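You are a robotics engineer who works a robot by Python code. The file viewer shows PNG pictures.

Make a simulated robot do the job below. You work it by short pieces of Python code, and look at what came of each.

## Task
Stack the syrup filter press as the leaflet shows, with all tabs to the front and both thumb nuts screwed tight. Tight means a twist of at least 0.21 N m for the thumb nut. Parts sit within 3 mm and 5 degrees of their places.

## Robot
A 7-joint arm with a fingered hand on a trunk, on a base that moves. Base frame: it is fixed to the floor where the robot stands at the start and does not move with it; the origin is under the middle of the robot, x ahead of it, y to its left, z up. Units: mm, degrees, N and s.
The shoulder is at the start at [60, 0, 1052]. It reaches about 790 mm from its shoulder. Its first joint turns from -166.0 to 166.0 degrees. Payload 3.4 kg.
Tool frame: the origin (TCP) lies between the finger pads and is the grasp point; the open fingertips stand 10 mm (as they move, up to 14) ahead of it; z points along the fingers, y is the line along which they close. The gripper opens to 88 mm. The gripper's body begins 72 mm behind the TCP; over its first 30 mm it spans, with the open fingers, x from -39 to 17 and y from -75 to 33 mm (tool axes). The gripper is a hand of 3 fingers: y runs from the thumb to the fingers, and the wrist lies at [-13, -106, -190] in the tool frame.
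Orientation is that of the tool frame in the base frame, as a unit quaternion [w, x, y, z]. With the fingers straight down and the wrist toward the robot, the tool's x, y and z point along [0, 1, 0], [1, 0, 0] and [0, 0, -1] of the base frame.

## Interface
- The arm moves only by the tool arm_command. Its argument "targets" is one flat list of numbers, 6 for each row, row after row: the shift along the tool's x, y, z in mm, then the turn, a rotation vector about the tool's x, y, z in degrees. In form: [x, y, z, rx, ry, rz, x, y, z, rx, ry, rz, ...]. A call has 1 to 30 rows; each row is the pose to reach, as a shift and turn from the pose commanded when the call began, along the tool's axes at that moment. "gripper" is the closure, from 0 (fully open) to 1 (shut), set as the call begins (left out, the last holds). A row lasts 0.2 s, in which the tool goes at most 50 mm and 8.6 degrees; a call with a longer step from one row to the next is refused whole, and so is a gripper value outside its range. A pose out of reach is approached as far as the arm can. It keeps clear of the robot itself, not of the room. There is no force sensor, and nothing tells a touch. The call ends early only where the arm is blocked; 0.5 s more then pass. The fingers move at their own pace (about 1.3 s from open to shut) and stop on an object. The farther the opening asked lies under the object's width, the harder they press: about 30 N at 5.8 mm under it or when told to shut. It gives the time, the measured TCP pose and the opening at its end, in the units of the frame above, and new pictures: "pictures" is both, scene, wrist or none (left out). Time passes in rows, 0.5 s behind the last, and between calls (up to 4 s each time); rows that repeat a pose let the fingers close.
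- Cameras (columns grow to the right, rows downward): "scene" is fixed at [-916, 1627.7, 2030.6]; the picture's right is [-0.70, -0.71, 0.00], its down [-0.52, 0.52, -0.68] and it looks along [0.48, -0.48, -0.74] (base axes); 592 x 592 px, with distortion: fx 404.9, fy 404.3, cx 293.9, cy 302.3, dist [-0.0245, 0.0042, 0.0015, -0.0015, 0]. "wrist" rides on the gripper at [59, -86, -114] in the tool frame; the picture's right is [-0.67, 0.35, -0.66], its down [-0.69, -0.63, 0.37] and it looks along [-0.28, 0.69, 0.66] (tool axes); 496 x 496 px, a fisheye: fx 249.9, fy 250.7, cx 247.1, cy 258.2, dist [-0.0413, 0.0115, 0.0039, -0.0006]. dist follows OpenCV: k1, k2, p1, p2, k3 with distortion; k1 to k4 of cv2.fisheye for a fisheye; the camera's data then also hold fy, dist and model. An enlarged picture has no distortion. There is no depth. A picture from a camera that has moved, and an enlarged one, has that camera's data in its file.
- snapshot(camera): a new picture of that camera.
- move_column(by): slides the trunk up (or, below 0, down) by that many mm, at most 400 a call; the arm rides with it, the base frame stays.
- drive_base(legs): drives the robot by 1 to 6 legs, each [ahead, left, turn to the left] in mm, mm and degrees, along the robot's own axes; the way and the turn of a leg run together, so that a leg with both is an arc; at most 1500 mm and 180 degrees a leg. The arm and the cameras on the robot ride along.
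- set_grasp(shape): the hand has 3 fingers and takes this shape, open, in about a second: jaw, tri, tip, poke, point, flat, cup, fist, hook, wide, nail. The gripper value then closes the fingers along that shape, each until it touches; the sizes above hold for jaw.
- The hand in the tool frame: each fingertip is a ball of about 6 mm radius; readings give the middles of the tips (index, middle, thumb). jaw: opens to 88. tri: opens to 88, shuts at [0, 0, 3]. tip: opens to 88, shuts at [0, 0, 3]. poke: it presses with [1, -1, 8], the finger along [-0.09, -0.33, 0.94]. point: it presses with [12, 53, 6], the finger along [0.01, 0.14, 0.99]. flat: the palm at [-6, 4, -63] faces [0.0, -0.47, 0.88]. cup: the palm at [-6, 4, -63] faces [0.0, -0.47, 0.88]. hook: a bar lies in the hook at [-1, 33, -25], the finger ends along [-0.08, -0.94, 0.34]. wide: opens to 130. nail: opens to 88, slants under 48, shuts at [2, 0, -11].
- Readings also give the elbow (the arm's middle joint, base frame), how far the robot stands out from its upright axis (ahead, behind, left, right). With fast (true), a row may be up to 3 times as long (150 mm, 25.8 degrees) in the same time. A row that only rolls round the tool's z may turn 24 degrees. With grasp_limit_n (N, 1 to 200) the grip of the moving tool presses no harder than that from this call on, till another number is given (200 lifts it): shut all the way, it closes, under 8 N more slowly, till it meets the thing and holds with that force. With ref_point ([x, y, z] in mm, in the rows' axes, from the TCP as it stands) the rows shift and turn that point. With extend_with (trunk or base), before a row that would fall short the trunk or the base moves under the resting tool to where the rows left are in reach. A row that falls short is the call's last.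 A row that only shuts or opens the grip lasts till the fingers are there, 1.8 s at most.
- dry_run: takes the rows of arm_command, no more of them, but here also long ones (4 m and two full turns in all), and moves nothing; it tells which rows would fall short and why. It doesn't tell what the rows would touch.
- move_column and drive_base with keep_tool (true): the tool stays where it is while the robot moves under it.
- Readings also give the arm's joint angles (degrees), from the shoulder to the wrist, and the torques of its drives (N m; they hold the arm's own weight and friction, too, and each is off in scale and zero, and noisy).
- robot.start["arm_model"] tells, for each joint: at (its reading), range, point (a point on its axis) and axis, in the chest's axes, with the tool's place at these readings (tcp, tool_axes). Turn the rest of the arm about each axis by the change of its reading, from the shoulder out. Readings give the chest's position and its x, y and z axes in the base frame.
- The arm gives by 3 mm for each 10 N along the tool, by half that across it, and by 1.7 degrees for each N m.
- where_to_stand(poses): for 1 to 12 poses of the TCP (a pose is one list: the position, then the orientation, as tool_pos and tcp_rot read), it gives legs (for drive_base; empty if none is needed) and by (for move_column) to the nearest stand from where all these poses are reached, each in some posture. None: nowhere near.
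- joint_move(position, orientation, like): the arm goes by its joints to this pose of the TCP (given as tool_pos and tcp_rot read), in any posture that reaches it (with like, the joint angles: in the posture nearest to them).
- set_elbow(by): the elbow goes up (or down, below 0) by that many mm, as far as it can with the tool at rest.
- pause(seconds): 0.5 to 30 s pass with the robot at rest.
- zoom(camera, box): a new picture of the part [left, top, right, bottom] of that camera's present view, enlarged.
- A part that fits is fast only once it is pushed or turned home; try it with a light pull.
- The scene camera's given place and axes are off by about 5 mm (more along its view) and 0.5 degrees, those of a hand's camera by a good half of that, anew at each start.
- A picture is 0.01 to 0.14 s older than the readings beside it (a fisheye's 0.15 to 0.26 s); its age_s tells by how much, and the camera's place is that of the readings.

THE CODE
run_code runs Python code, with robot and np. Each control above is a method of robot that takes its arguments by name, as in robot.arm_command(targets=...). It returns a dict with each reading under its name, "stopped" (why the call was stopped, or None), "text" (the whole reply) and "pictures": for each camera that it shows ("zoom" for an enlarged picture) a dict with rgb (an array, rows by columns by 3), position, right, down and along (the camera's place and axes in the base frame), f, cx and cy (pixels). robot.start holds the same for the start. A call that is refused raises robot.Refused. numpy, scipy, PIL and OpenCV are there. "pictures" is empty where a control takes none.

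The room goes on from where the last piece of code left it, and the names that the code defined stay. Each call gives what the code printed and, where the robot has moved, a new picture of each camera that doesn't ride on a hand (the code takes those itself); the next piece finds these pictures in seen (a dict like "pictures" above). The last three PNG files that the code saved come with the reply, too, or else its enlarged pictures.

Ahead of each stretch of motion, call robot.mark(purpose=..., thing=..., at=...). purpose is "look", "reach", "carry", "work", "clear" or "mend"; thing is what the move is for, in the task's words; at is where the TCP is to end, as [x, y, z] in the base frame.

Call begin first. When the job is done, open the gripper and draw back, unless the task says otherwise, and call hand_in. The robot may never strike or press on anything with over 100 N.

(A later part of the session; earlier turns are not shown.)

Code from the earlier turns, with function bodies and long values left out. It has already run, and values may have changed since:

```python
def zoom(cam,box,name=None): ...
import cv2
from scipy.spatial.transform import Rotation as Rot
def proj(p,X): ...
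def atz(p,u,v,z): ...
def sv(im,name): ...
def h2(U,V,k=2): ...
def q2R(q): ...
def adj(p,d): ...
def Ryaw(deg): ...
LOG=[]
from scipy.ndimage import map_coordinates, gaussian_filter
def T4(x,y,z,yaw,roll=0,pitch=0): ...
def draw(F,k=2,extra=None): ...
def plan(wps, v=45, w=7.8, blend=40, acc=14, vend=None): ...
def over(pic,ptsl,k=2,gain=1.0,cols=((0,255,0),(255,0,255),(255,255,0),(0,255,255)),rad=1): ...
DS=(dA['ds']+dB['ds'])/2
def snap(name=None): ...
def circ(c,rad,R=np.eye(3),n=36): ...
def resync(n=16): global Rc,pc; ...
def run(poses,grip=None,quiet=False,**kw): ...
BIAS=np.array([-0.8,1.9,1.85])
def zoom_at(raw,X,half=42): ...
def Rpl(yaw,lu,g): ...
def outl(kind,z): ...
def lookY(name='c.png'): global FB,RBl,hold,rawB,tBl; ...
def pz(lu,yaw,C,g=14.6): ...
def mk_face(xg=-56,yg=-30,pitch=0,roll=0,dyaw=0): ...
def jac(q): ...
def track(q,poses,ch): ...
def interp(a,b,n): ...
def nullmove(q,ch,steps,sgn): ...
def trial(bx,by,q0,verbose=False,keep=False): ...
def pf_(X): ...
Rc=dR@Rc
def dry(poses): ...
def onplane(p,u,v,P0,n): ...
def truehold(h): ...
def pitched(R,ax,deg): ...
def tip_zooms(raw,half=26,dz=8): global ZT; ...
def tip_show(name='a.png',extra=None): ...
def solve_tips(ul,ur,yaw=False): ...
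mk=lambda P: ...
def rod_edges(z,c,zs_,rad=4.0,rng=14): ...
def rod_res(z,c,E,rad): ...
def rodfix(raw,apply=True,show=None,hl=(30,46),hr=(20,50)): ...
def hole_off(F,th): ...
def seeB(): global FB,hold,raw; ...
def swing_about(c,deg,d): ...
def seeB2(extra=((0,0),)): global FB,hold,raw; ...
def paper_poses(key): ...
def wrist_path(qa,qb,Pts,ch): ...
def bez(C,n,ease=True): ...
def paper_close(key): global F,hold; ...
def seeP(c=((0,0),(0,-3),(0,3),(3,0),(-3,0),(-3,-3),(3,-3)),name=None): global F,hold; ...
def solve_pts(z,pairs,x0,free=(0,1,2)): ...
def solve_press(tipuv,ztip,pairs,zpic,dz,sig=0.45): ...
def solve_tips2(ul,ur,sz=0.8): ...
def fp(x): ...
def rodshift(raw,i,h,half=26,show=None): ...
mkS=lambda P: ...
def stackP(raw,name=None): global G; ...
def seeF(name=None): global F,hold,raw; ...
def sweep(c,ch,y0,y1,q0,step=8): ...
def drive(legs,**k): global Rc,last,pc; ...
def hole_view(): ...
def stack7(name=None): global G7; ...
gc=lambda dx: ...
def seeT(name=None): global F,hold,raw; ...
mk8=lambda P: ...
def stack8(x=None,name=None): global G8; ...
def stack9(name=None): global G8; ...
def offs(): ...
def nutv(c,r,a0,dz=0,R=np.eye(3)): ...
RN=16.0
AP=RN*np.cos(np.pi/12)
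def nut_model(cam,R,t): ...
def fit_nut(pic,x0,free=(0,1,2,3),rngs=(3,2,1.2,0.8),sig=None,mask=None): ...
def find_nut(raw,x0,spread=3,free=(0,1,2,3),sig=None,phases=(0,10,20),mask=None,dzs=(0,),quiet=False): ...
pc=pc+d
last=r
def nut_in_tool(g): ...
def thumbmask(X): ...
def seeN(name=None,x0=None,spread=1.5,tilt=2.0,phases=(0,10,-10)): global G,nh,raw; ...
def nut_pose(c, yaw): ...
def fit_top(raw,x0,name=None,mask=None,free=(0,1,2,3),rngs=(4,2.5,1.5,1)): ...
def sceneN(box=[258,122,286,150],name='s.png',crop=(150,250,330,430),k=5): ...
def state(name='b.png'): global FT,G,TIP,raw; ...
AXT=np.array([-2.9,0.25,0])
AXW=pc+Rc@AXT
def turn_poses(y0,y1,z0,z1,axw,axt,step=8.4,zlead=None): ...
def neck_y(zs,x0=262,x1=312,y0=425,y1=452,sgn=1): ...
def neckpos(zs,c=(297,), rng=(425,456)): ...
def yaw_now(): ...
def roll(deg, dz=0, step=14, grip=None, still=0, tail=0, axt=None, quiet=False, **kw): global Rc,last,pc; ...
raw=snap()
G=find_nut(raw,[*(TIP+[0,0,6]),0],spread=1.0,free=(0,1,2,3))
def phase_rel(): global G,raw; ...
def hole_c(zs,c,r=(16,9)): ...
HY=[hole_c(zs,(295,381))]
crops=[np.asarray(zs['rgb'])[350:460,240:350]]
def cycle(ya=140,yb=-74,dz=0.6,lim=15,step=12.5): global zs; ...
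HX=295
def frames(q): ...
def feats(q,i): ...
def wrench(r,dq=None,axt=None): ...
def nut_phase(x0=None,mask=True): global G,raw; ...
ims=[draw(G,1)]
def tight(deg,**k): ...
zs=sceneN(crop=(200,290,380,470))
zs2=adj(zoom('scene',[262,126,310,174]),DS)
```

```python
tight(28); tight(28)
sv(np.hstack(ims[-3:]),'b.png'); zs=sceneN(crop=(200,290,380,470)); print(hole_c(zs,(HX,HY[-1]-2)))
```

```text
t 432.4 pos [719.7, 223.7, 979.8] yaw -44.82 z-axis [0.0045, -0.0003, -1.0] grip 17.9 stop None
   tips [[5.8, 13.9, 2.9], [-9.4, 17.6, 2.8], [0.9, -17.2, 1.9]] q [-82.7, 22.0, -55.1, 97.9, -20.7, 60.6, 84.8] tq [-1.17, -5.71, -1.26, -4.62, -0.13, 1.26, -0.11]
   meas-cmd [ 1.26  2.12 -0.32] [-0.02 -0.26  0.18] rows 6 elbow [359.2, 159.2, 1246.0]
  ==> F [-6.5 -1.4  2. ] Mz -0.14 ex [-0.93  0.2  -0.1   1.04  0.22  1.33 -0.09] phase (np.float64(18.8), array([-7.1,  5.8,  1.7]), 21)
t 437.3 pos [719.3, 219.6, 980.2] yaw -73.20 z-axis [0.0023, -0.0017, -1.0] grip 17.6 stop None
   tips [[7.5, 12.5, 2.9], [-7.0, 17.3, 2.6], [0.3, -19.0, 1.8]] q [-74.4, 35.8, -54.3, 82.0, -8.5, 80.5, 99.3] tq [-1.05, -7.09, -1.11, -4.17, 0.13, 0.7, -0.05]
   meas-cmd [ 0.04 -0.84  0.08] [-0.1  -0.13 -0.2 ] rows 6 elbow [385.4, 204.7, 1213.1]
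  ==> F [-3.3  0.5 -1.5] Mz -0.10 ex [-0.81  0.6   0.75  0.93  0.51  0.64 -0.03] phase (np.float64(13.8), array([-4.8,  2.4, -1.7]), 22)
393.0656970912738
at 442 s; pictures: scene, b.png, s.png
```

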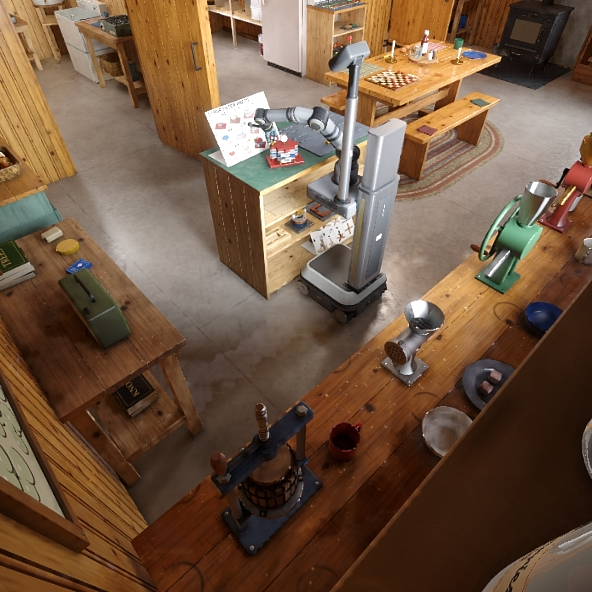

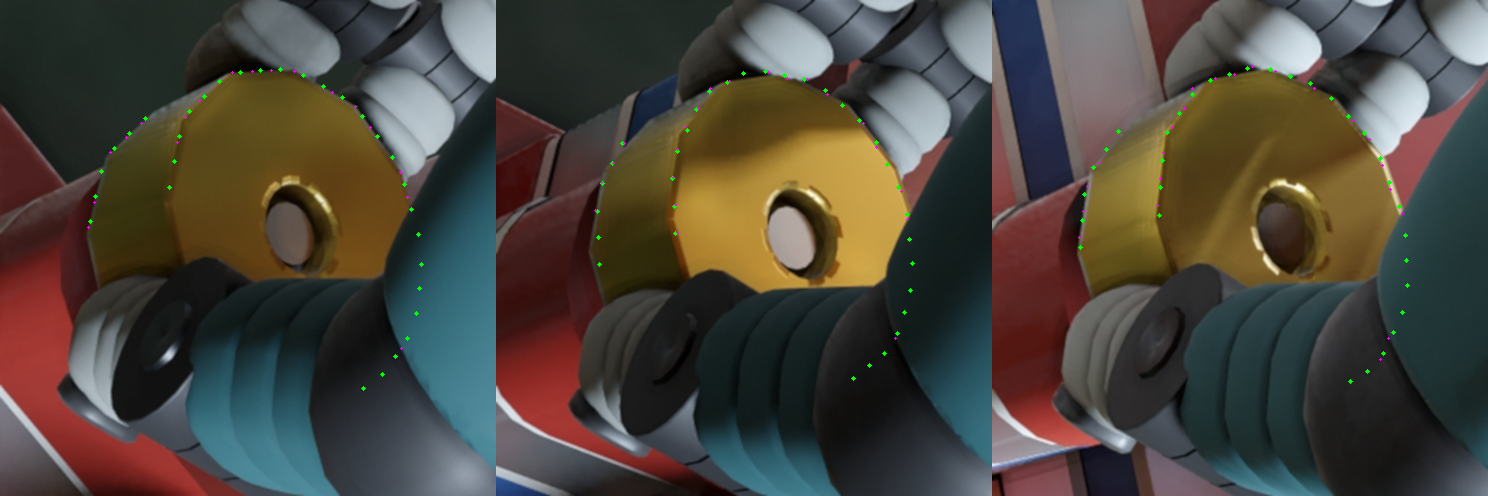

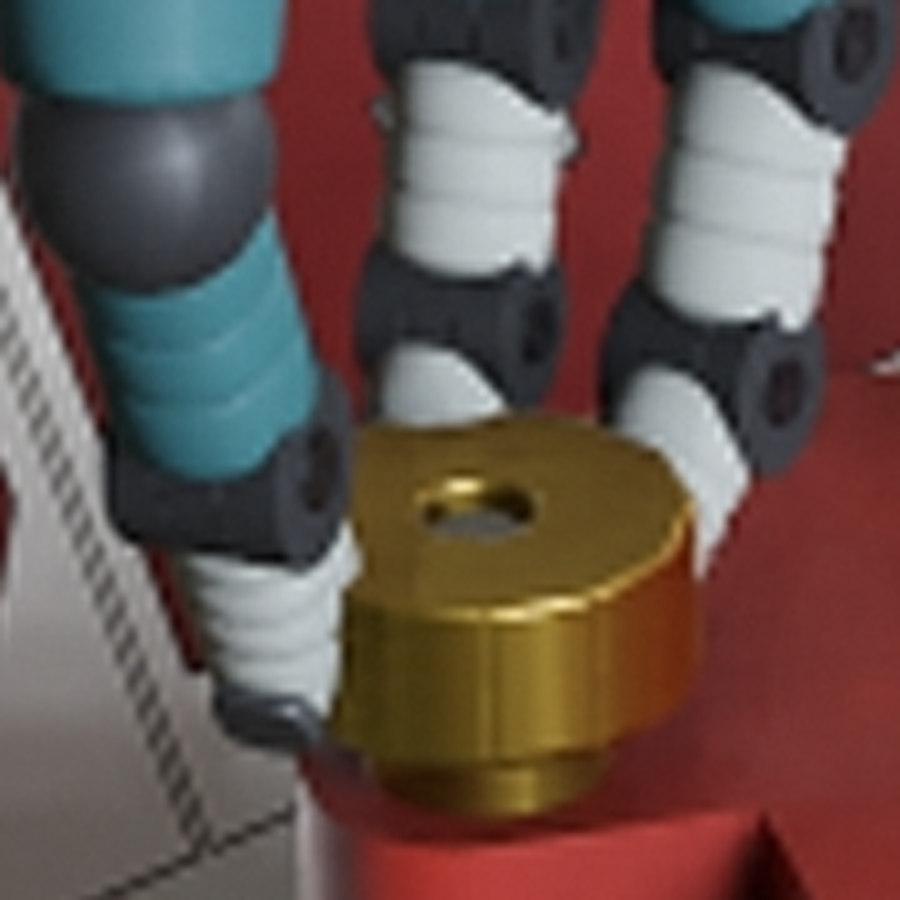

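```python
from scipy.optimize import minimize
def poly_phase(raw,c0,mask=True,show=False):
    pic=zoom_at(raw,circ(c0-[0,0,5],RN+4),half=16); im=np.asarray(pic['rgb']).astype(float); L=np.log(im+25)
    gx=np.stack([gaussian_filter(L[...,c],1.3,order=(0,1)) for c in range(3)],-1); gy=np.stack([gaussian_filter(L[...,c],1.3,order=(1,0)) for c in range(3)],-1)
    J=[(gx*gx).sum(-1),(gx*gy).sum(-1),(gy*gy).sum(-1)]
    def pts(v):
        a=np.radians(v[3]+30*np.arange(12)); n=np.c_[np.cos(a),np.sin(a),0*a]; tg=np.c_[-n[:,1],n[:,0],0*a]; s=np.linspace(-3.7,3.7,9)
        X=(v[:3]+n[:,None]*AP+tg[:,None]*s[None,:,None]).reshape(-1,3); T=np.repeat(tg,9,0); N=np.repeat(n,9,0)
        return X,T,N
    def score(v):
        X,T,N=pts(v); th=np.degrees(np.arctan2((N@Rc)[:,1],(N@Rc)[:,0])); Y=(X-v[:3])@Rc; ang=np.degrees(np.arctan2(Y[:,1],Y[:,0]))%360
        w=np.clip((ang+45)%360/8,0,1)*np.clip((205-(ang+45)%360)/8,0,1) if mask else np.clip((ang+75)%360/8,0,1)*np.clip((235-(ang+75)%360)/8,0,1)
        u=proj(pic,X); t=proj(pic,X+T*0.3)-u; t/=np.linalg.norm(t,axis=1)[:,None]; nx,ny=-t[:,1],t[:,0]
        j=[map_coordinates(a,[u[:,1],u[:,0]],order=1,mode='nearest') for a in J]; g=np.sqrt(np.maximum(j[0]*nx*nx+2*j[1]*nx*ny+j[2]*ny*ny,0))
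        return -(w*np.tanh(g/0.10)).sum()/w.sum()
    res=[]
    for ph in range(0,30,5):
        best=min(([*(c0+Rc@[dx,dy,0]),ph] for dx in np.arange(-2,2.1,0.4) for dy in np.arange(-2,2.1,0.4)),key=lambda v:score(np.array(v)))
        v=np.array(best); s=minimize(score,v,method='Nelder-Mead',options=dict(initial_simplex=np.r_[[v],v+np.diag([.3,.3,.6,3])],xatol=0.02,fatol=1e-4)); res.append((s.fun,s.x))
    res.sort(key=lambda r:r[0]); v=res[0][1]
    out=over(pic,[proj(pic,nutv(v[:3],RN,v[3]+15))],k=1,rad=2,gain=1.3)
    return v[3]%30,Rc.T@(v[:3]-pc),[(round(-f,2),round(x[3]%30,1)) for f,x in res[:4]],out,pic
PH=[]
def phase(mask=True):
    global raw
    raw=snap(); ph,o,al,im,pic=poly_phase(raw,pc+Rc@np.array([-4.0,2.0,-2.8]),mask); PH.append((yaw_now(),ph,im,pic)); print('  yaw %.1f phase %.1f rel %.1f'%(yaw_now(),ph,(ph-yaw_now())%30),o.round(1),[(float(a),float(b)) for a,b in al]); return ph
phase()
robot.mark(purpose='work',thing='first thumb nut',at=[float(v) for v in np.r_[AXW[:2],pc[2]]-Ryaw(70)@AXT])
roll(yaw_now()-134,0.3,step=17,grip=0.49,still=1,tail=1); phase(False); print(wrench(last)[0].round(2))
sv(np.hstack([p[2] for p in PH[-2:]]),'b.png')
```

```text
yaw -73.0 phase 0.4 rel 13.4 [-5.3  1.5 -2.9] [(0.56, 0.4), (0.55, 27.9), (0.54, 4.5), (0.5, 21.9)]
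t 450.9 pos [715.2, 217.3, 980.4] yaw 134.05 z-axis [0.0015, -0.0037, -1.0] grip 44.7 stop None
   tips [[4.5, 28.0, 2.9], [-9.2, 28.1, 3.1], [0.2, -28.8, 1.7]] q [-33.8, 40.8, -37.1, 65.5, 50.2, 106.6, -132.6] tq [-0.3, -9.17, -0.85, -5.02, 0.03, 0.46, 0.0]
   meas-cmd [0.55 0.14 0.58] [-0.21 -0.09  0.05] rows 17 elbow [488.3, 136.2, 1193.5]
  yaw 134.0 phase 6.6 rel 22.6 [-2.8  1.7 -3.4] [(0.91, 6.6), (0.91, 6.4), (0.9, 3.9), (0.84, 28.6)]
[-0.31  0.07  0.16 -0.03  0.01  0.01]
at 451 s; pictures: scene, b.png
```

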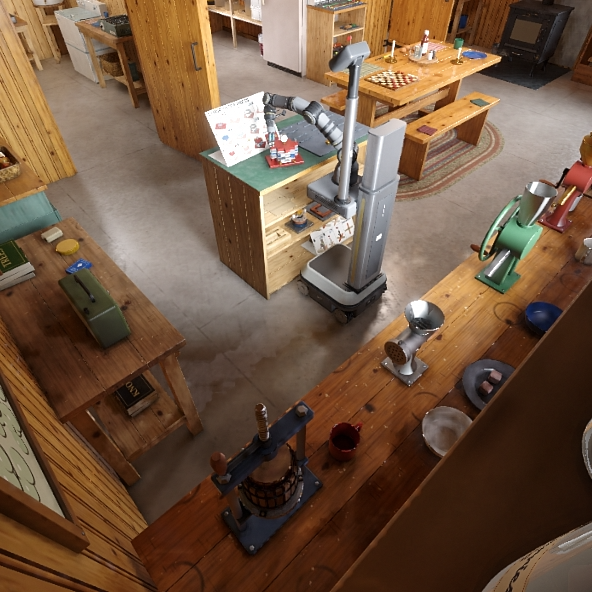

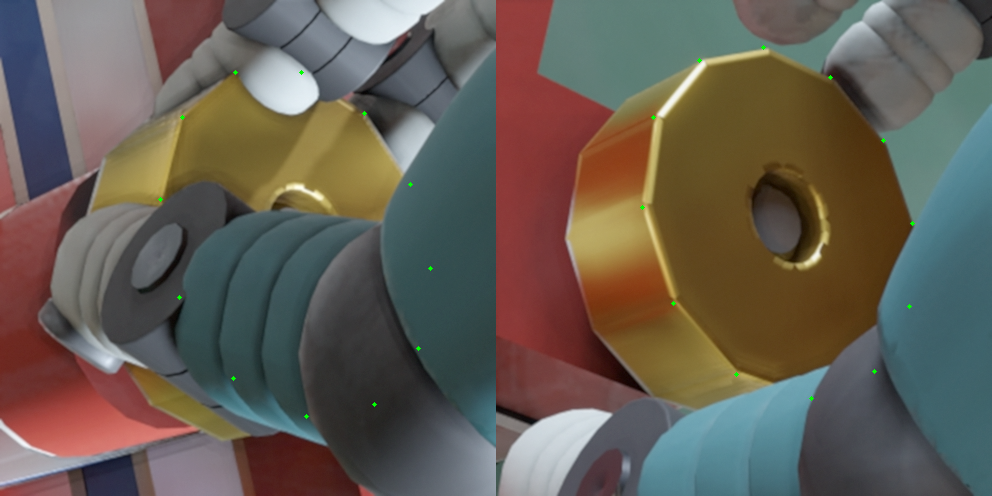

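```python
def tight(deg,step=12,**k):
    global pc,Rc,last
    n=int(np.ceil(deg/step)); still=k.pop('still',0); grip=k.pop('grip',None)
    if grip is not None: k['gripper']=grip
    s=np.r_[np.zeros(still),np.arange(1,n+1)/n]
    r=robot.arm_command(targets=[float(v) for u in s for v in (0,0,0,0,0,deg*u)],ref_point=[float(v) for v in AXT],**k); last=r; LOG.append(r)
    a=pc+Rc@AXT; Rc=Rc@Rot.from_euler('z',deg,degrees=True).as_matrix(); pc=a-Rc@AXT
    if r['stopped'] or 'out of reach' in r['text']: print('SHORT',r['text']); resync()
    x,s_,ex=wrench(r); print('t',r['clock'],'w',r['grip_width'],r['fingertips'],'err',(np.array(r['tool_pos'])-pc).round(1),np.degrees(Rot.from_matrix(q2R(r['tcp_rot'])@Rc.T).as_rotvec()).round(2)); print('  ==> F',x[:3].round(1),'Mz %.2f'%x[5],'ex',ex.round(2)); return phase()
tight(18,grip=1.0,still=1,grasp_limit_n=30); tight(14); tight(14)
sv(np.hstack([p[2] for p in PH[-3:]]),'b.png')
```

```text
t 455.2 w 19.4 [[3.4, 15.8, 3.0], [-8.7, 17.9, 3.4], [-0.5, -16.9, 2.3]] err [-1.  -0.6 -0.1] [-0.14  0.09  0.02]
  ==> F [ 5.9  1.  -0.5] Mz -0.11 ex [ 0.32 -0.27 -0.6  -1.15  0.17 -1.44 -0.09]
  yaw 116.0 phase 19.7 rel 23.7 [-7.3  8.2  2.3] [(0.87, 19.7), (0.87, 19.5), (0.85, 19.3), (0.85, 19.6)]
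t 456.1 w 19.4 [[3.0, 16.4, 2.9], [-9.3, 17.3, 3.4], [0.4, -17.6, 2.3]] err [-0.7  0.2  0.3] [ 0.01 -0.11 -0.07]
  ==> F [ 4.7  1.2 -0.3] Mz -0.09 ex [-0.06 -0.1  -0.52 -1.14  0.24 -1.13 -0.08]
  yaw 102.0 phase 28.7 rel 16.7 [-6.3  4.5 -0.7] [(0.86, 28.7), (0.86, 29.1), (0.85, 27.4), (0.8, 23.0)]
t 458.6 w 19.4 [[3.0, 16.4, 2.9], [-9.3, 17.3, 3.4], [0.4, -17.6, 2.3]] err [-2.1  1.2 -0.5] [0.   0.   0.28]
  ==> F [ 4.3 -2.  -0. ] Mz -0.09 ex [ 1.62 -0.14 -1.46 -0.8  -0.22 -1.08 -0.08]
  yaw 88.0 phase 13.5 rel 15.5 [-6.   3.7 -1.6] [(0.84, 13.5), (0.84, 13.4), (0.83, 15.5), (0.83, 13.6)]
at 459 s; pictures: scene, b.png
```

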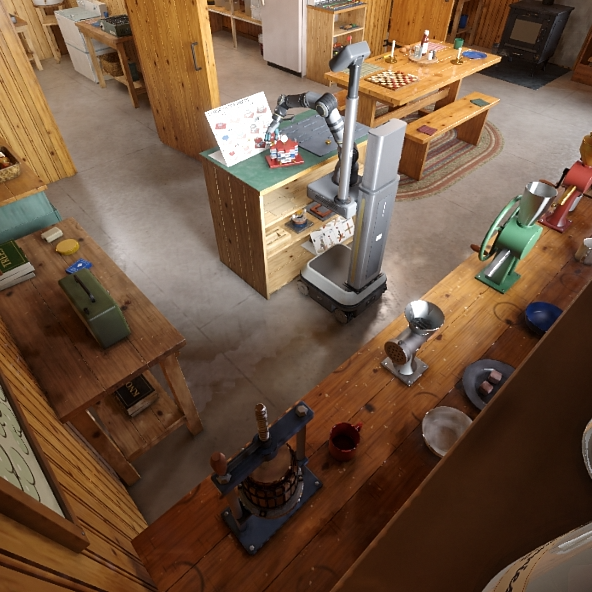

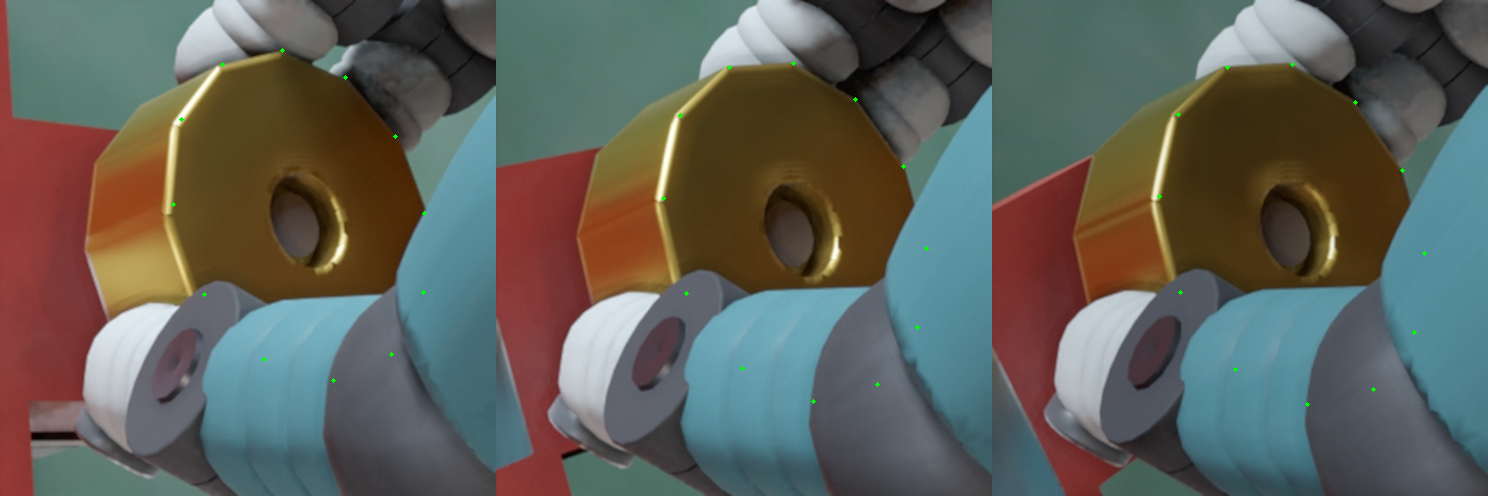

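```python
robot.mark(purpose='work',thing='first thumb nut',at=[float(v) for v in np.r_[AXW[:2],pc[2]]-Ryaw(-72)@AXT])
for k in range(4):
    tight(40,step=10)
    if wrench(last)[0][5]<-0.24: break
sv(np.hstack([p[2] for p in PH[-4:]]),'b.png'); zs=sceneN(crop=(200,290,380,470))
```

```text
t 460.4 w 17.9 [[10.2, 13.8, 2.6], [-10.3, 17.5, 2.8], [-0.9, -17.0, 2.1]] err [-1.2  0.7 -0.5] [ 0.3   0.13 -0.09]
  ==> F [ 5.7 -1.1  0.7] Mz -0.08 ex [ 1.55  0.16 -1.38 -2.13 -0.19 -1.24 -0.07]
  yaw 48.0 phase 10.9 rel 22.9 [-4.6  2.6 -2.7] [(0.82, 10.9), (0.82, 11.5), (0.82, 11.0), (0.82, 10.8)]
t 463.7 w 17.9 [[6.7, 9.1, 2.2], [-7.5, 17.1, 1.6], [4.6, -13.0, 1.1]] err [ 0.1  4.3 -1.2] [ 0.52 -0.45  0.19]
  ==> F [ 3.6 -6.4  0.5] Mz -0.07 ex [ 4.27  0.63 -2.74 -0.74 -0.73  0.49 -0.15]
  yaw 8.0 phase 29.2 rel 21.2 [-2.   4.6 -2.3] [(0.57, 29.2), (0.57, 2.1), (0.56, 27.7), (0.56, 26.9)]
t 466.6 w 0.3 [[4.2, -7.6, -1.9], [-5.1, 4.9, 1.9], [10.7, 18.2, -10.0]] err [ 4.6  6.3 -1.2] [ 0.59 -0.59  0.41]
  ==> F [-15.3 -11.    1.5] Mz -0.13 ex [ 2.44  0.25 -1.19  5.06 -0.04  4.05 -0.51]
  yaw -32.0 phase 18.8 rel 20.8 [-6.6  5.6 -1.7] [(0.42, 18.8), (0.41, 19.5), (0.4, 16.2), (0.36, 6.5)]
t 469.7 w 0.1 [[3.3, -15.3, -5.7], [-7.4, -3.1, 1.0], [13.8, 15.1, -5.7]] err [ 4.4  1.4 -1.4] [ 0.04 -0.23  0.19]
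  ==> F [-13.2  -4.9   4.8] Mz -0.08 ex [-0.53 -0.84 -0.42  2.44 -0.34  3.14 -0.32]
  yaw -72.0 phase 13.9 rel 25.9 [-6.5  4.1 -3.7] [(0.37, 13.9), (0.33, 16.7), (0.32, 22.9), (0.32, 22.9)]
at 472 s; pictures: scene, b.png, s.png
```

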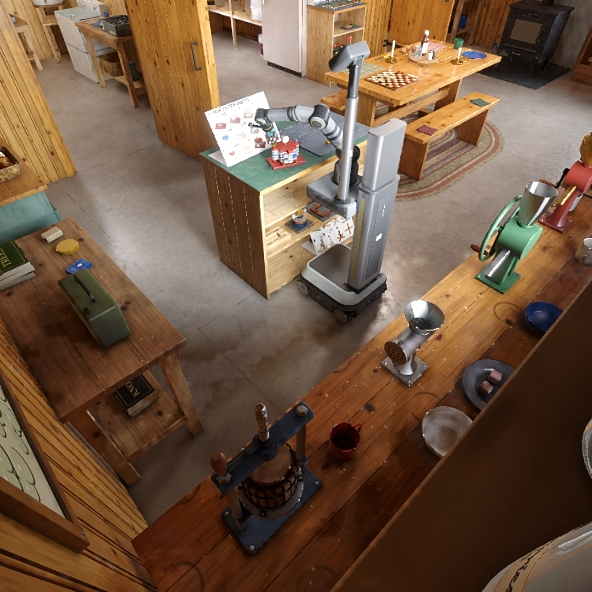

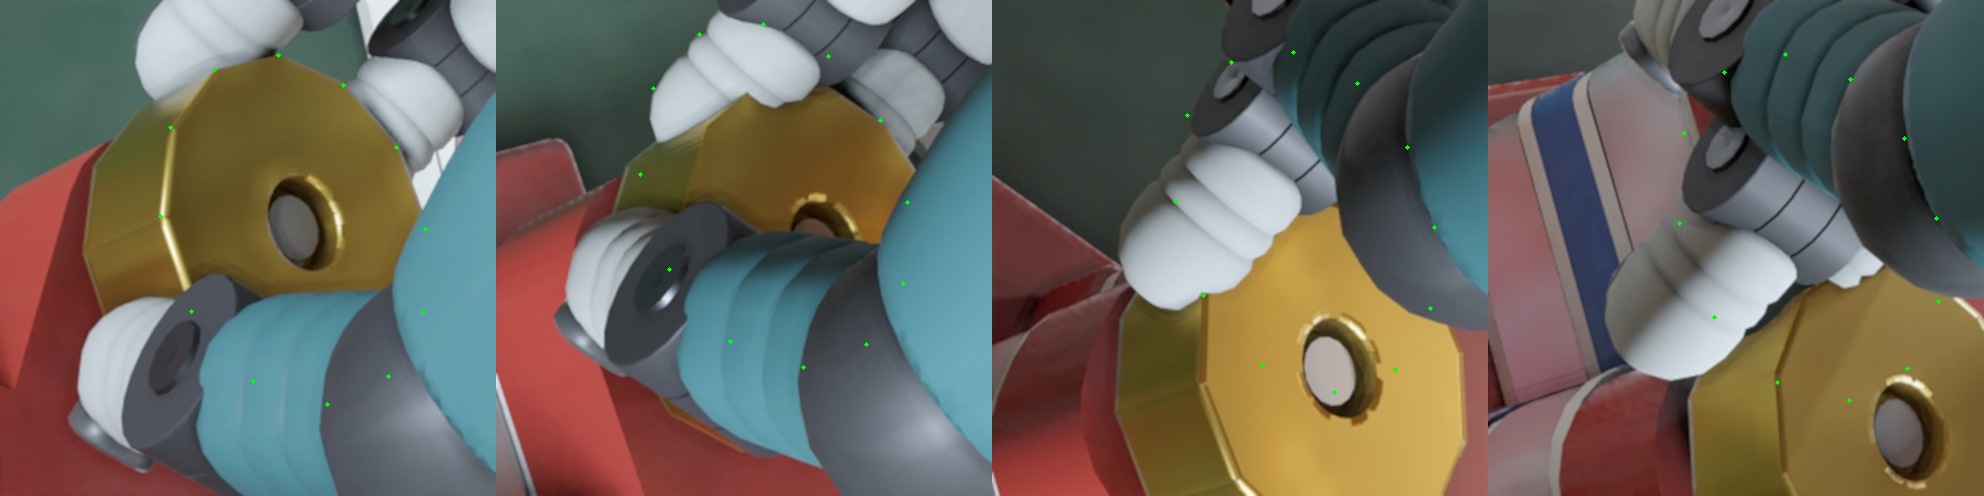

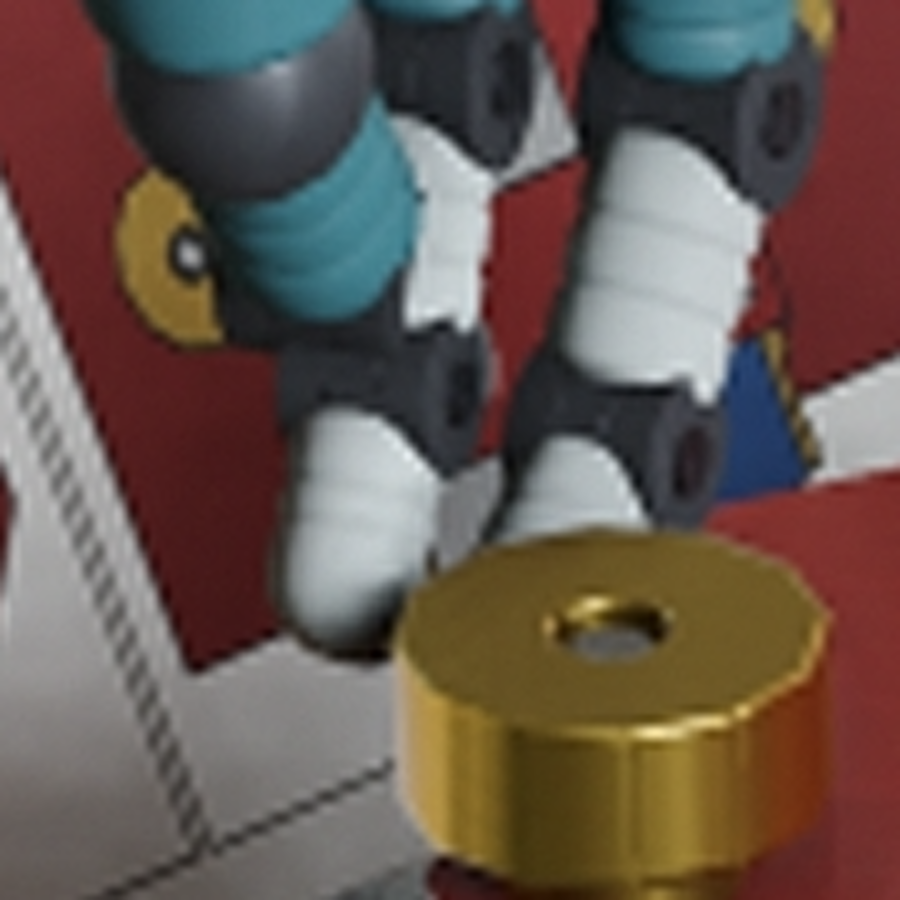

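```python
raw=snap('a.png'); zs2=adj(zoom('scene',[260,122,316,178]),DS); sv(cv2.resize(np.asarray(zs2['rgb']),None,fx=2,fy=2,interpolation=cv2.INTER_CUBIC),'s.png')
c=atz(PH[-1][3],1902-1488,432,983); print(c, Rc.T@(c-pc)); print(last['text'])
```

```text
[694.61 219.21 983.  ] [-23.82  -6.4   -3.18]
clock: 469.7
tool_pos: [723.6, 221.9, 978.4]
tcp_rot: [0.0, 0.987, 0.158, 0.002]
grip_width: 0.1
shape: jaw
fingertips: [[3.3, -15.3, -5.7], [-7.4, -3.1, 1.0], [13.8, 15.1, -5.7]]
joint angles: [-72.5, 33.9, -50.7, 82.5, -11.3, 79.6, 100.2]
joint torques: [-0.77, -8.56, -2.1, -2.79, -0.72, 3.2, -0.34]
elbow: [390.5, 194.7, 1213.7]
joints allow a turn about the tool's z of: [50.0, -80.0]
trunk travel left (down, up): [-485.0, 105.0]
robot x, y, heading: [252.5, 47.5, -0.2]
stands out: [508.0, 265.0, 331.0, 268.0]
chest position: [256.9, 51.9, 1011.4]
chest axes: [[1.0, -0.0054, -0.0013], [0.0054, 1.0, -0.0016], [0.0013, 0.0016, 1.0]]
at 477 s; pictures: a.png, s.png
```

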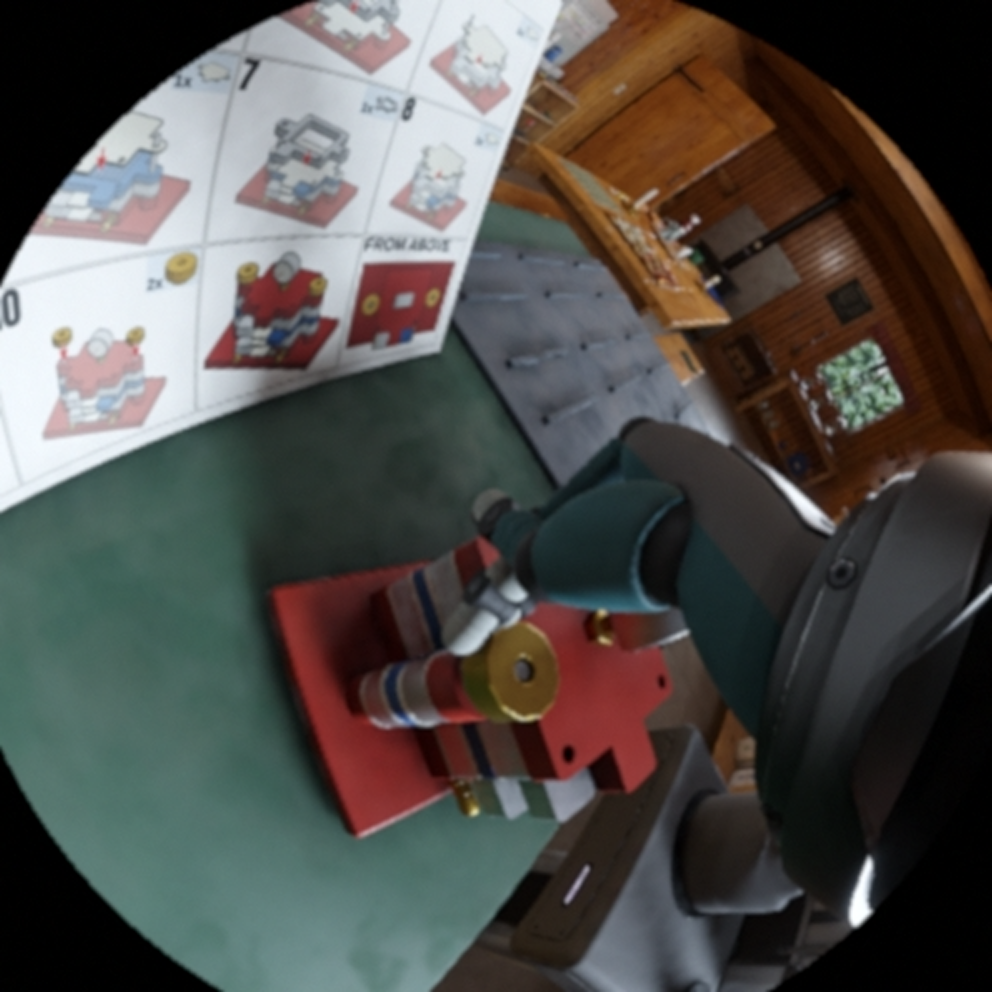

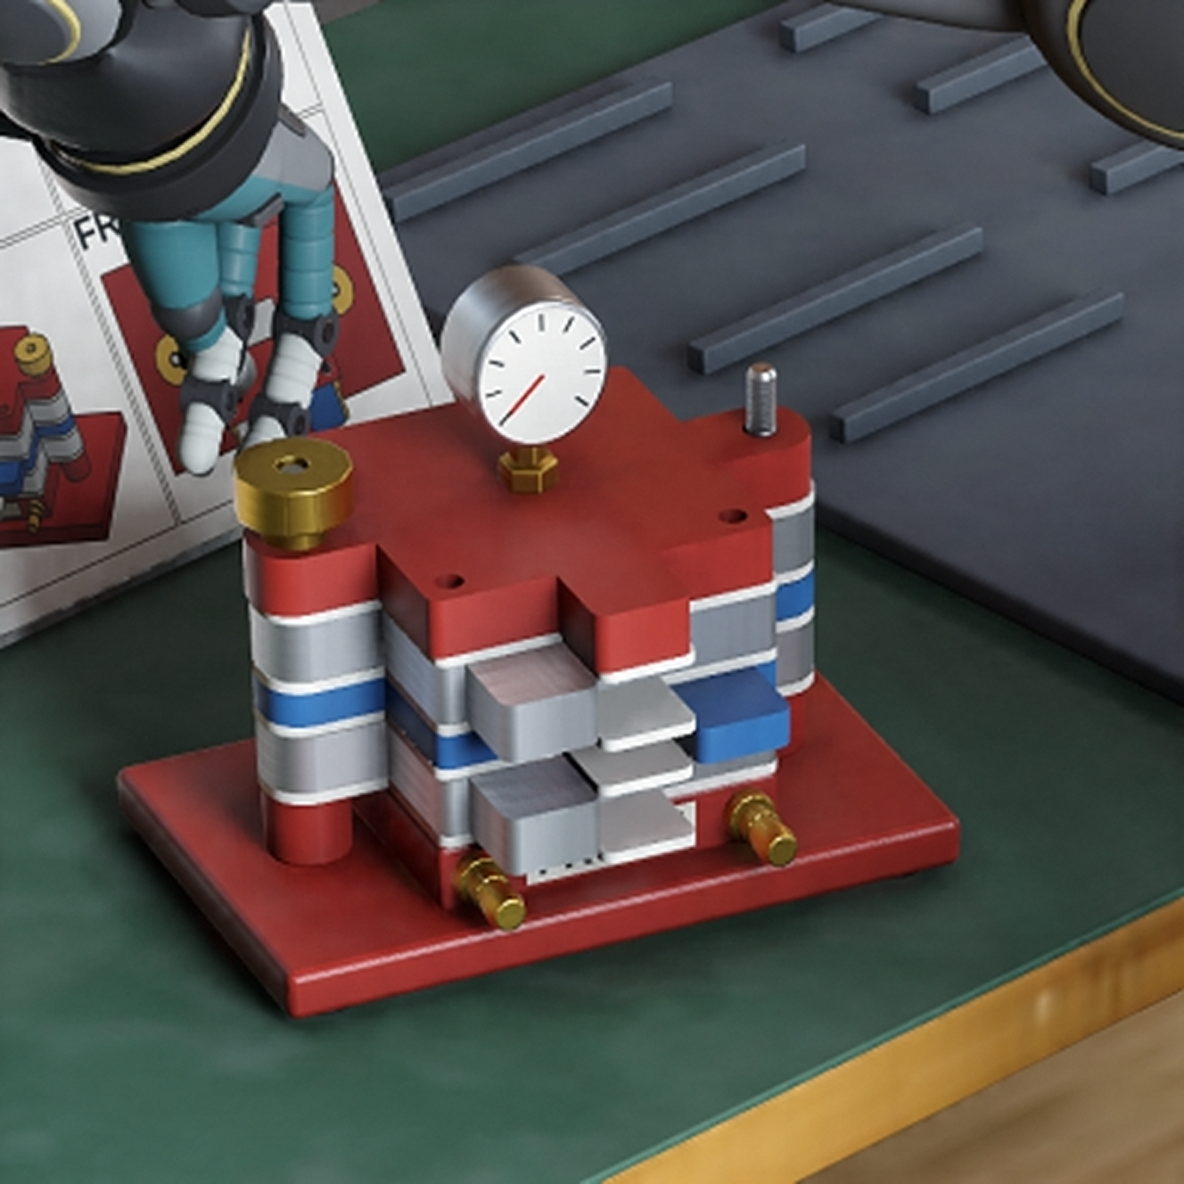

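```python
robot.mark(purpose='mend',thing='first thumb nut',at=[float(v) for v in pc])
run([(pc,Rc)]*2,grip=0.47,grasp_limit_n=15)
raw=snap('a.png'); x0=np.array([675.0,157.0,963.5,-17.5]); 
c=atz(raw,*h2(525,670),982); print(c)
FT=fit_top(raw,x0,'c.png',rngs=(6,4,2.5,1.5,1))
sv(cv2.resize(np.hstack([cr[80:110,20:110] for cr in crops]),None,fx=3,fy=8,interpolation=cv2.INTER_CUBIC),'s.png')
for cr in crops:
    a=cr[96:110,70:100].astype(float).sum(2).mean(1); d=np.diff(a); print(np.round(((np.arange(13)+0.5)*np.clip(d,0,None)**2).sum()/(np.clip(d,0,None)**2).sum(),2),end=' ')
```

```text
t 478.4 pos [717.9, 221.2, 979.9] yaw -71.83 z-axis [-0.0013, -0.0043, -1.0] grip 46.1 stop None
   tips [[4.9, 28.9, 3.9], [-9.0, 29.0, 3.5], [0.7, -29.3, 3.1]] q [-72.6, 33.8, -50.7, 82.6, -11.4, 80.2, 100.0] tq [-0.27, -7.58, -1.68, -5.13, -0.38, 0.07, -0.01]
   meas-cmd [-1.34  0.71  0.08] [-0.24  0.08  0.17] rows 2
[691.56 220.79 982.  ]
plate [672.9  161.   964.49 -19.5    0.     0.  ] n 82 rms 0.15 bias 0.12
8.74 7.82 7.76 7.72 7.78 9.43
at 480 s; pictures: scene, a.png, c.png, s.png
```

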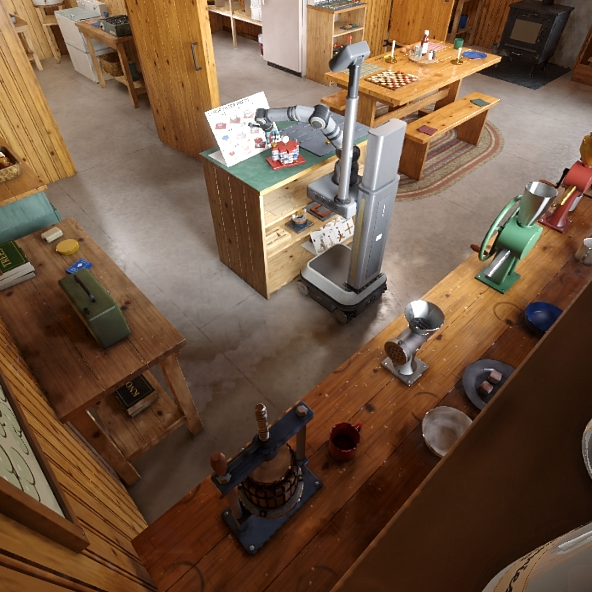

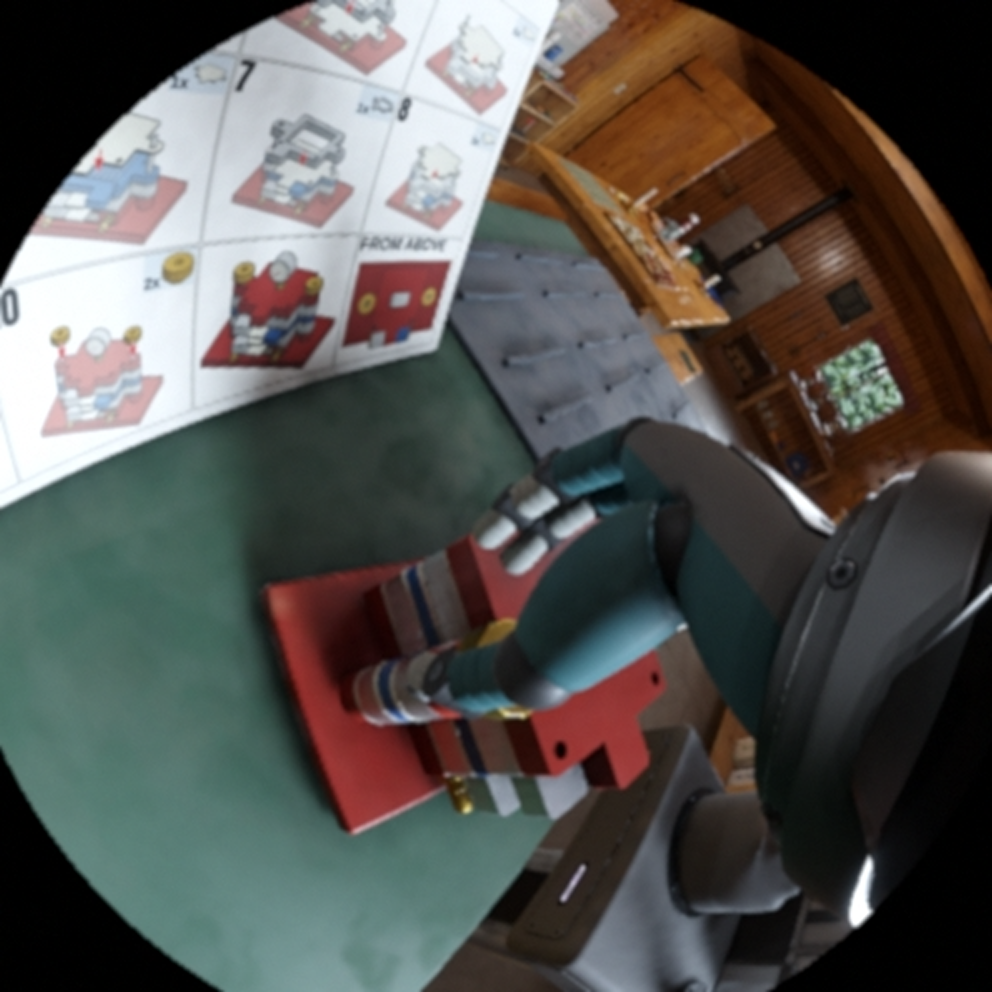

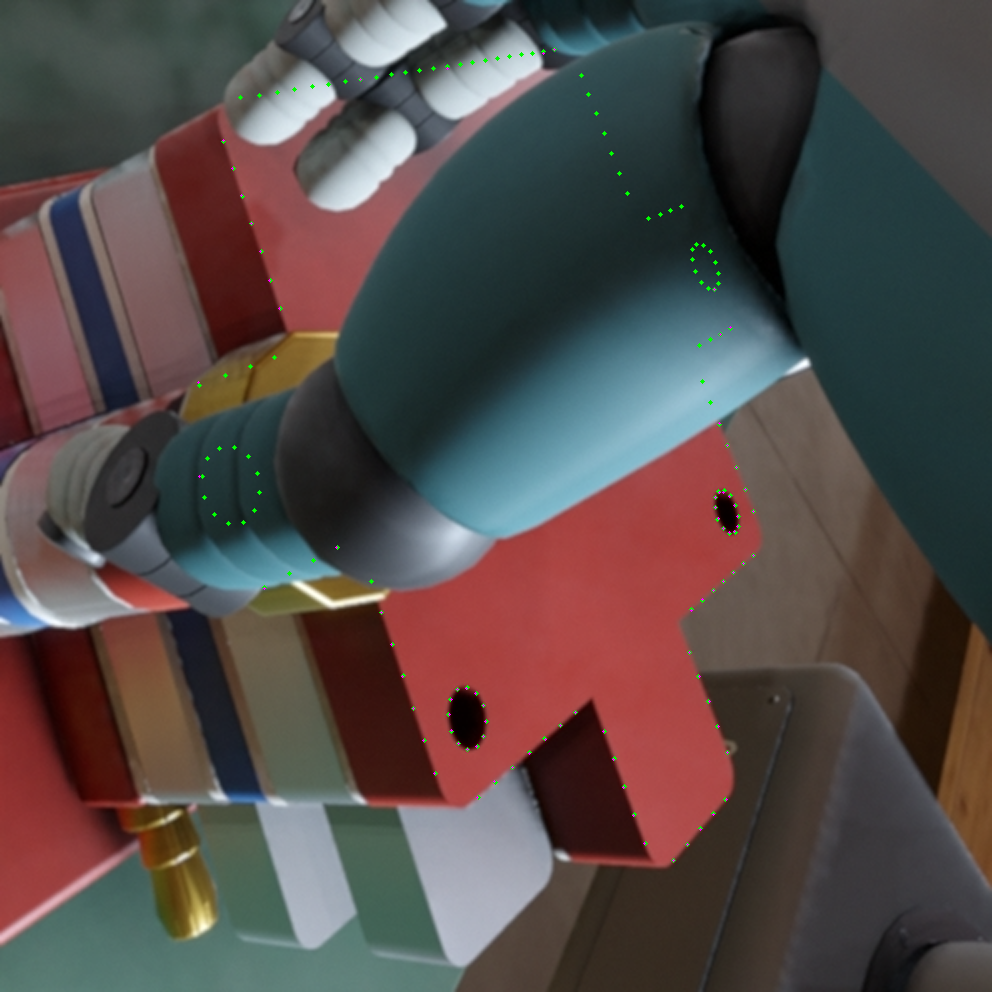

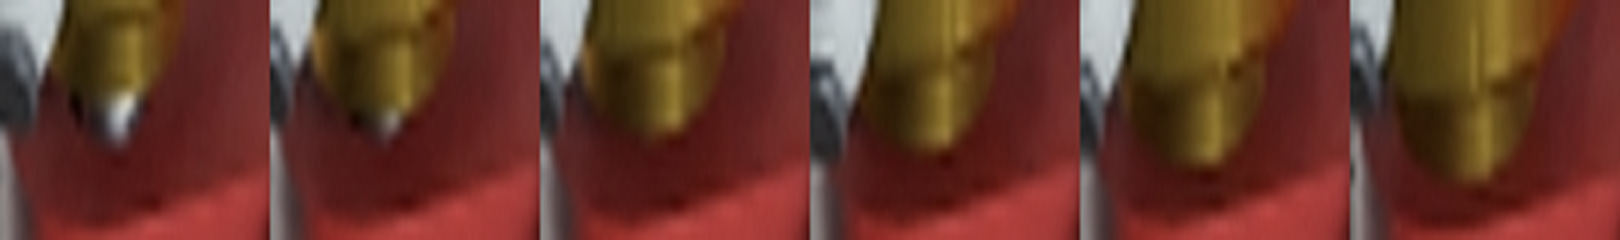

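```python
R,t=T4(*FT['x']); cf=t+R@[0,68,0]; AXW=cf-Rc@BIAS; AXW[2]=pc[2]; print(AXW)
AXT=np.array([-0.5,0.25,0]); 
pA=pc+Rc@np.array([-5,-10,0]); pB=AXW-Ryaw(-50)@AXT
ps=plan([(pA,Rc),(pB,Ryaw(-50))],v=12,w=7,acc=8,blend=[8])
T=np.array(last['fingertips'])
for p,R in ps: print(p.round(1),np.round([np.linalg.norm((p+R@x-AXW)[:2])-22 for x in T],1))
robot.mark(purpose='mend',thing='first thumb nut',at=[float(v) for v in AXW-Ryaw(135)@AXT])
run(ps); roll(-185,0,step=17,tail=1)
raw=snap(); FT=fit_top(raw,FT['x']); phase(False); G=find_nut(raw,[*(pc+Rc@[-1.3,2.1,-2.5]),PH[-1][1]],spread=1,phases=(0,),free=(0,1,2,3)); print(nut_in_tool(G)[0],G['x'][2]-FT['x'][2]); R,t=T4(*FT['x']); print('hole in tool',Rc.T@(t+R@[0,68,0]-pc))
sv(np.hstack([PH[-1][2],draw(G,1)]),'b.png')
```

```text
[695.77 227.16 979.82]
[714.2 225.5 979.8] [20.3 15.1  6.3]
[707.4 228.3 979.8] [14.3 10.7  6.2]
[702.8 228.  979.8] [11.7  9.9  5.5]
[698.4 227.8 979.8] [8.9 8.8 6.4]
[696.  227.7 979.8] [7.2 8.  7.6]
t 481.5 pos [696.5, 227.3, 980.6] yaw -50.01 z-axis [0.0026, -0.0012, -1.0] grip 46.1 stop None
   tips [[4.9, 28.9, 3.9], [-9.0, 29.0, 3.5], [0.7, -29.3, 3.1]] q [-83.5, 19.2, -51.3, 99.4, -24.1, 66.0, 93.4] tq [0.06, -5.85, -0.92, -5.57, -0.3, 0.08, -0.01]
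   meas-cmd [ 0.5  -0.37  0.78] [-0.07 -0.15 -0.01] rows 5
t 484.7 pos [695.2, 226.9, 980.8] yaw 135.03 z-axis [0.0037, 0.0015, -1.0] grip 46.4 stop None
   tips [[4.9, 28.9, 3.9], [-9.0, 29.0, 3.5], [0.7, -29.3, 3.1]] q [-151.7, -63.4, -92.9, 72.2, -26.7, 94.7, -87.6] tq [-0.8, 8.19, 4.0, -2.21, 0.14, 0.11, -0.06]
   meas-cmd [-0.4   0.27  0.98] [ 0.09 -0.21  0.03] rows 14 elbow [538.6, -31.3, 1124.1]
plate [672.26 162.5  964.56 -18.52   0.     0.  ] n 103 rms 0.23 bias 0.12
  yaw 135.0 phase 10.8 rel 25.8 [-0.4  3.7 -0.7] [(0.96, 10.8), (0.95, 11.9), (0.27, 10.8), (0.27, 10.7)]
nut [693.51 226.75 983.5   11.46   0.     0.  ] n 44 rms 0.10 bias 0.00
[ 1.39  1.57 -3.68] 18.939533680646832
hole in tool [ 0.98  1.47 15.26]
at 485 s; pictures: scene, b.png
```

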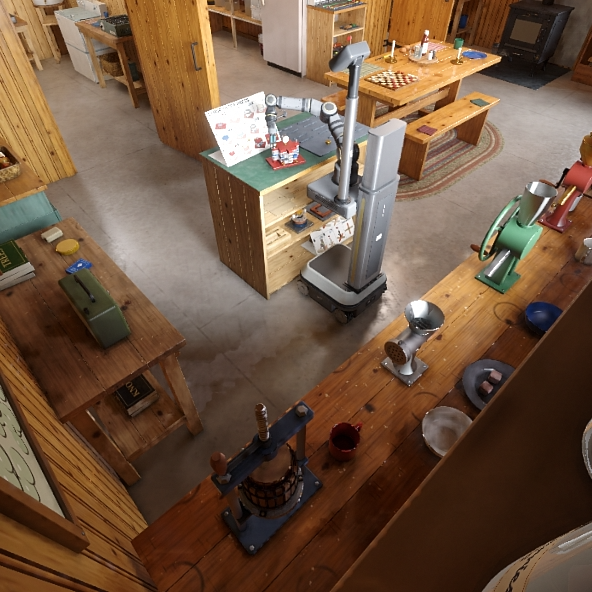

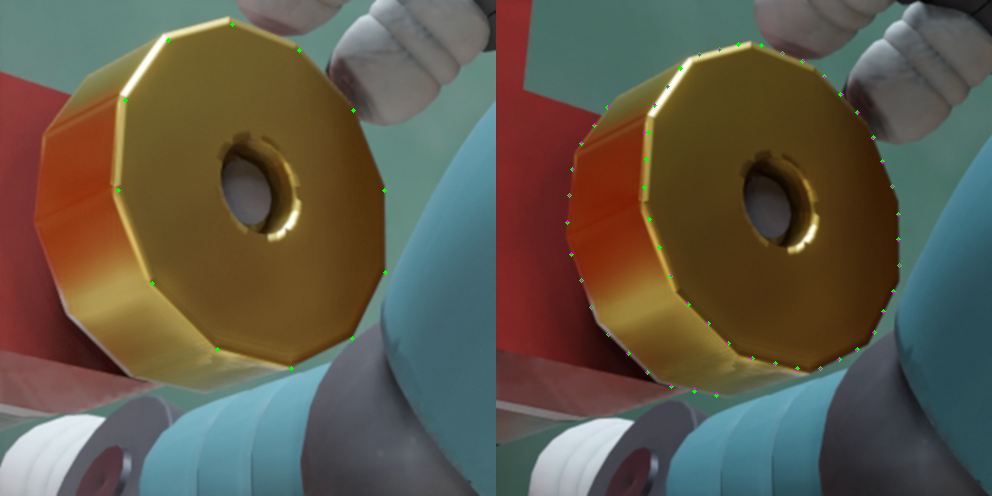

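```python
robot.mark(purpose='work',thing='first thumb nut',at=[float(v) for v in pc])
run([(pc+Rc@np.array([1.8,0,0]),Rc)],quiet=True)
def nudge(deg,width=14,lim=30,step=10,reopen=0.53):
    global pc,Rc,last,raw
    n=int(np.ceil(deg/step)); s=np.r_[0,np.arange(1,n+1)/n]
    r=robot.arm_command(targets=[float(v) for u in s for v in (0,0,0,0,0,deg*u)],ref_point=[float(v) for v in AXT],gripper=1-width/88,grasp_limit_n=lim,pictures='wrist'); LOG.append(r)
    a=pc+Rc@AXT; Rc=Rc@Rot.from_euler('z',deg,degrees=True).as_matrix(); pc=a-Rc@AXT
    r2=robot.arm_command(targets=[0.]*6,gripper=reopen); LOG.append(r2); last=r2
    if r['stopped'] or 'out of reach' in r['text']: print('SHORT',r['text']); resync()
    x,s_,ex=wrench(r); x2,_,ex2=wrench(r2)
    print('t',r['clock'],'w',r['grip_width'],r['fingertips'],'err',(Rc.T@(np.array(r['tool_pos'])-pc)).round(1),'q',r['joint angles'])
    print('  ==> F(tool)',(Rc.T@(x-x2)[:3]).round(1),'Mz %.2f (held %.2f, free %.2f)'%(x[5]-x2[5],x[5],x2[5]),'ex',(ex-ex2).round(2))
    held=np.asarray(r['pictures']['wrist']['rgb'])[250:370,180:300]; HELD.append(cv2.resize(held,(496,496),interpolation=cv2.INTER_CUBIC))
    return open_phase()
def open_phase():
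    global raw,G
    raw=snap(); G=find_nut(raw,[*(pc+Rc@[-1.0,1.8,-3.2]),0],spread=1.2,phases=(0,10,20),free=(0,1,2,3),quiet=True); ph=G['x'][3]%30
    ph2,o,al,im,pic=poly_phase(raw,G['x'][:3],False); PH.append((yaw_now(),ph2,im,pic))
    print('  yaw %.1f phase %.1f / %.1f'%(yaw_now(),ph,ph2),'in tool',nut_in_tool(G)[0].round(1),G['n'],o.round(1),float(al[0][0])); return ph2
HELD=[]
nudge(27)
sv(np.hstack([HELD[-1],PH[-1][2]]),'b.png')
```

```text
t 487.4 w 20.9 [[5.6, 17.5, 2.9], [-9.4, 16.5, 3.1], [0.5, -18.6, 2.2]] err [ 0.3 -1.5  0.5] q [-137.9, -57.3, -91.1, 88.2, -23.5, 73.9, -67.4]
  ==> F(tool) [-1.9  1.1  0.8] Mz -0.05 (held -0.05, free 0.00) ex [-0.13 -0.24  0.02 -0.06 -0.03 -0.52 -0.02]
  yaw 108.0 phase 24.9 / 9.5 in tool [-1.   1.3 -4.9] 33 [-0.5  0.3 -5.7] 0.96
at 491 s; pictures: scene, b.png
```

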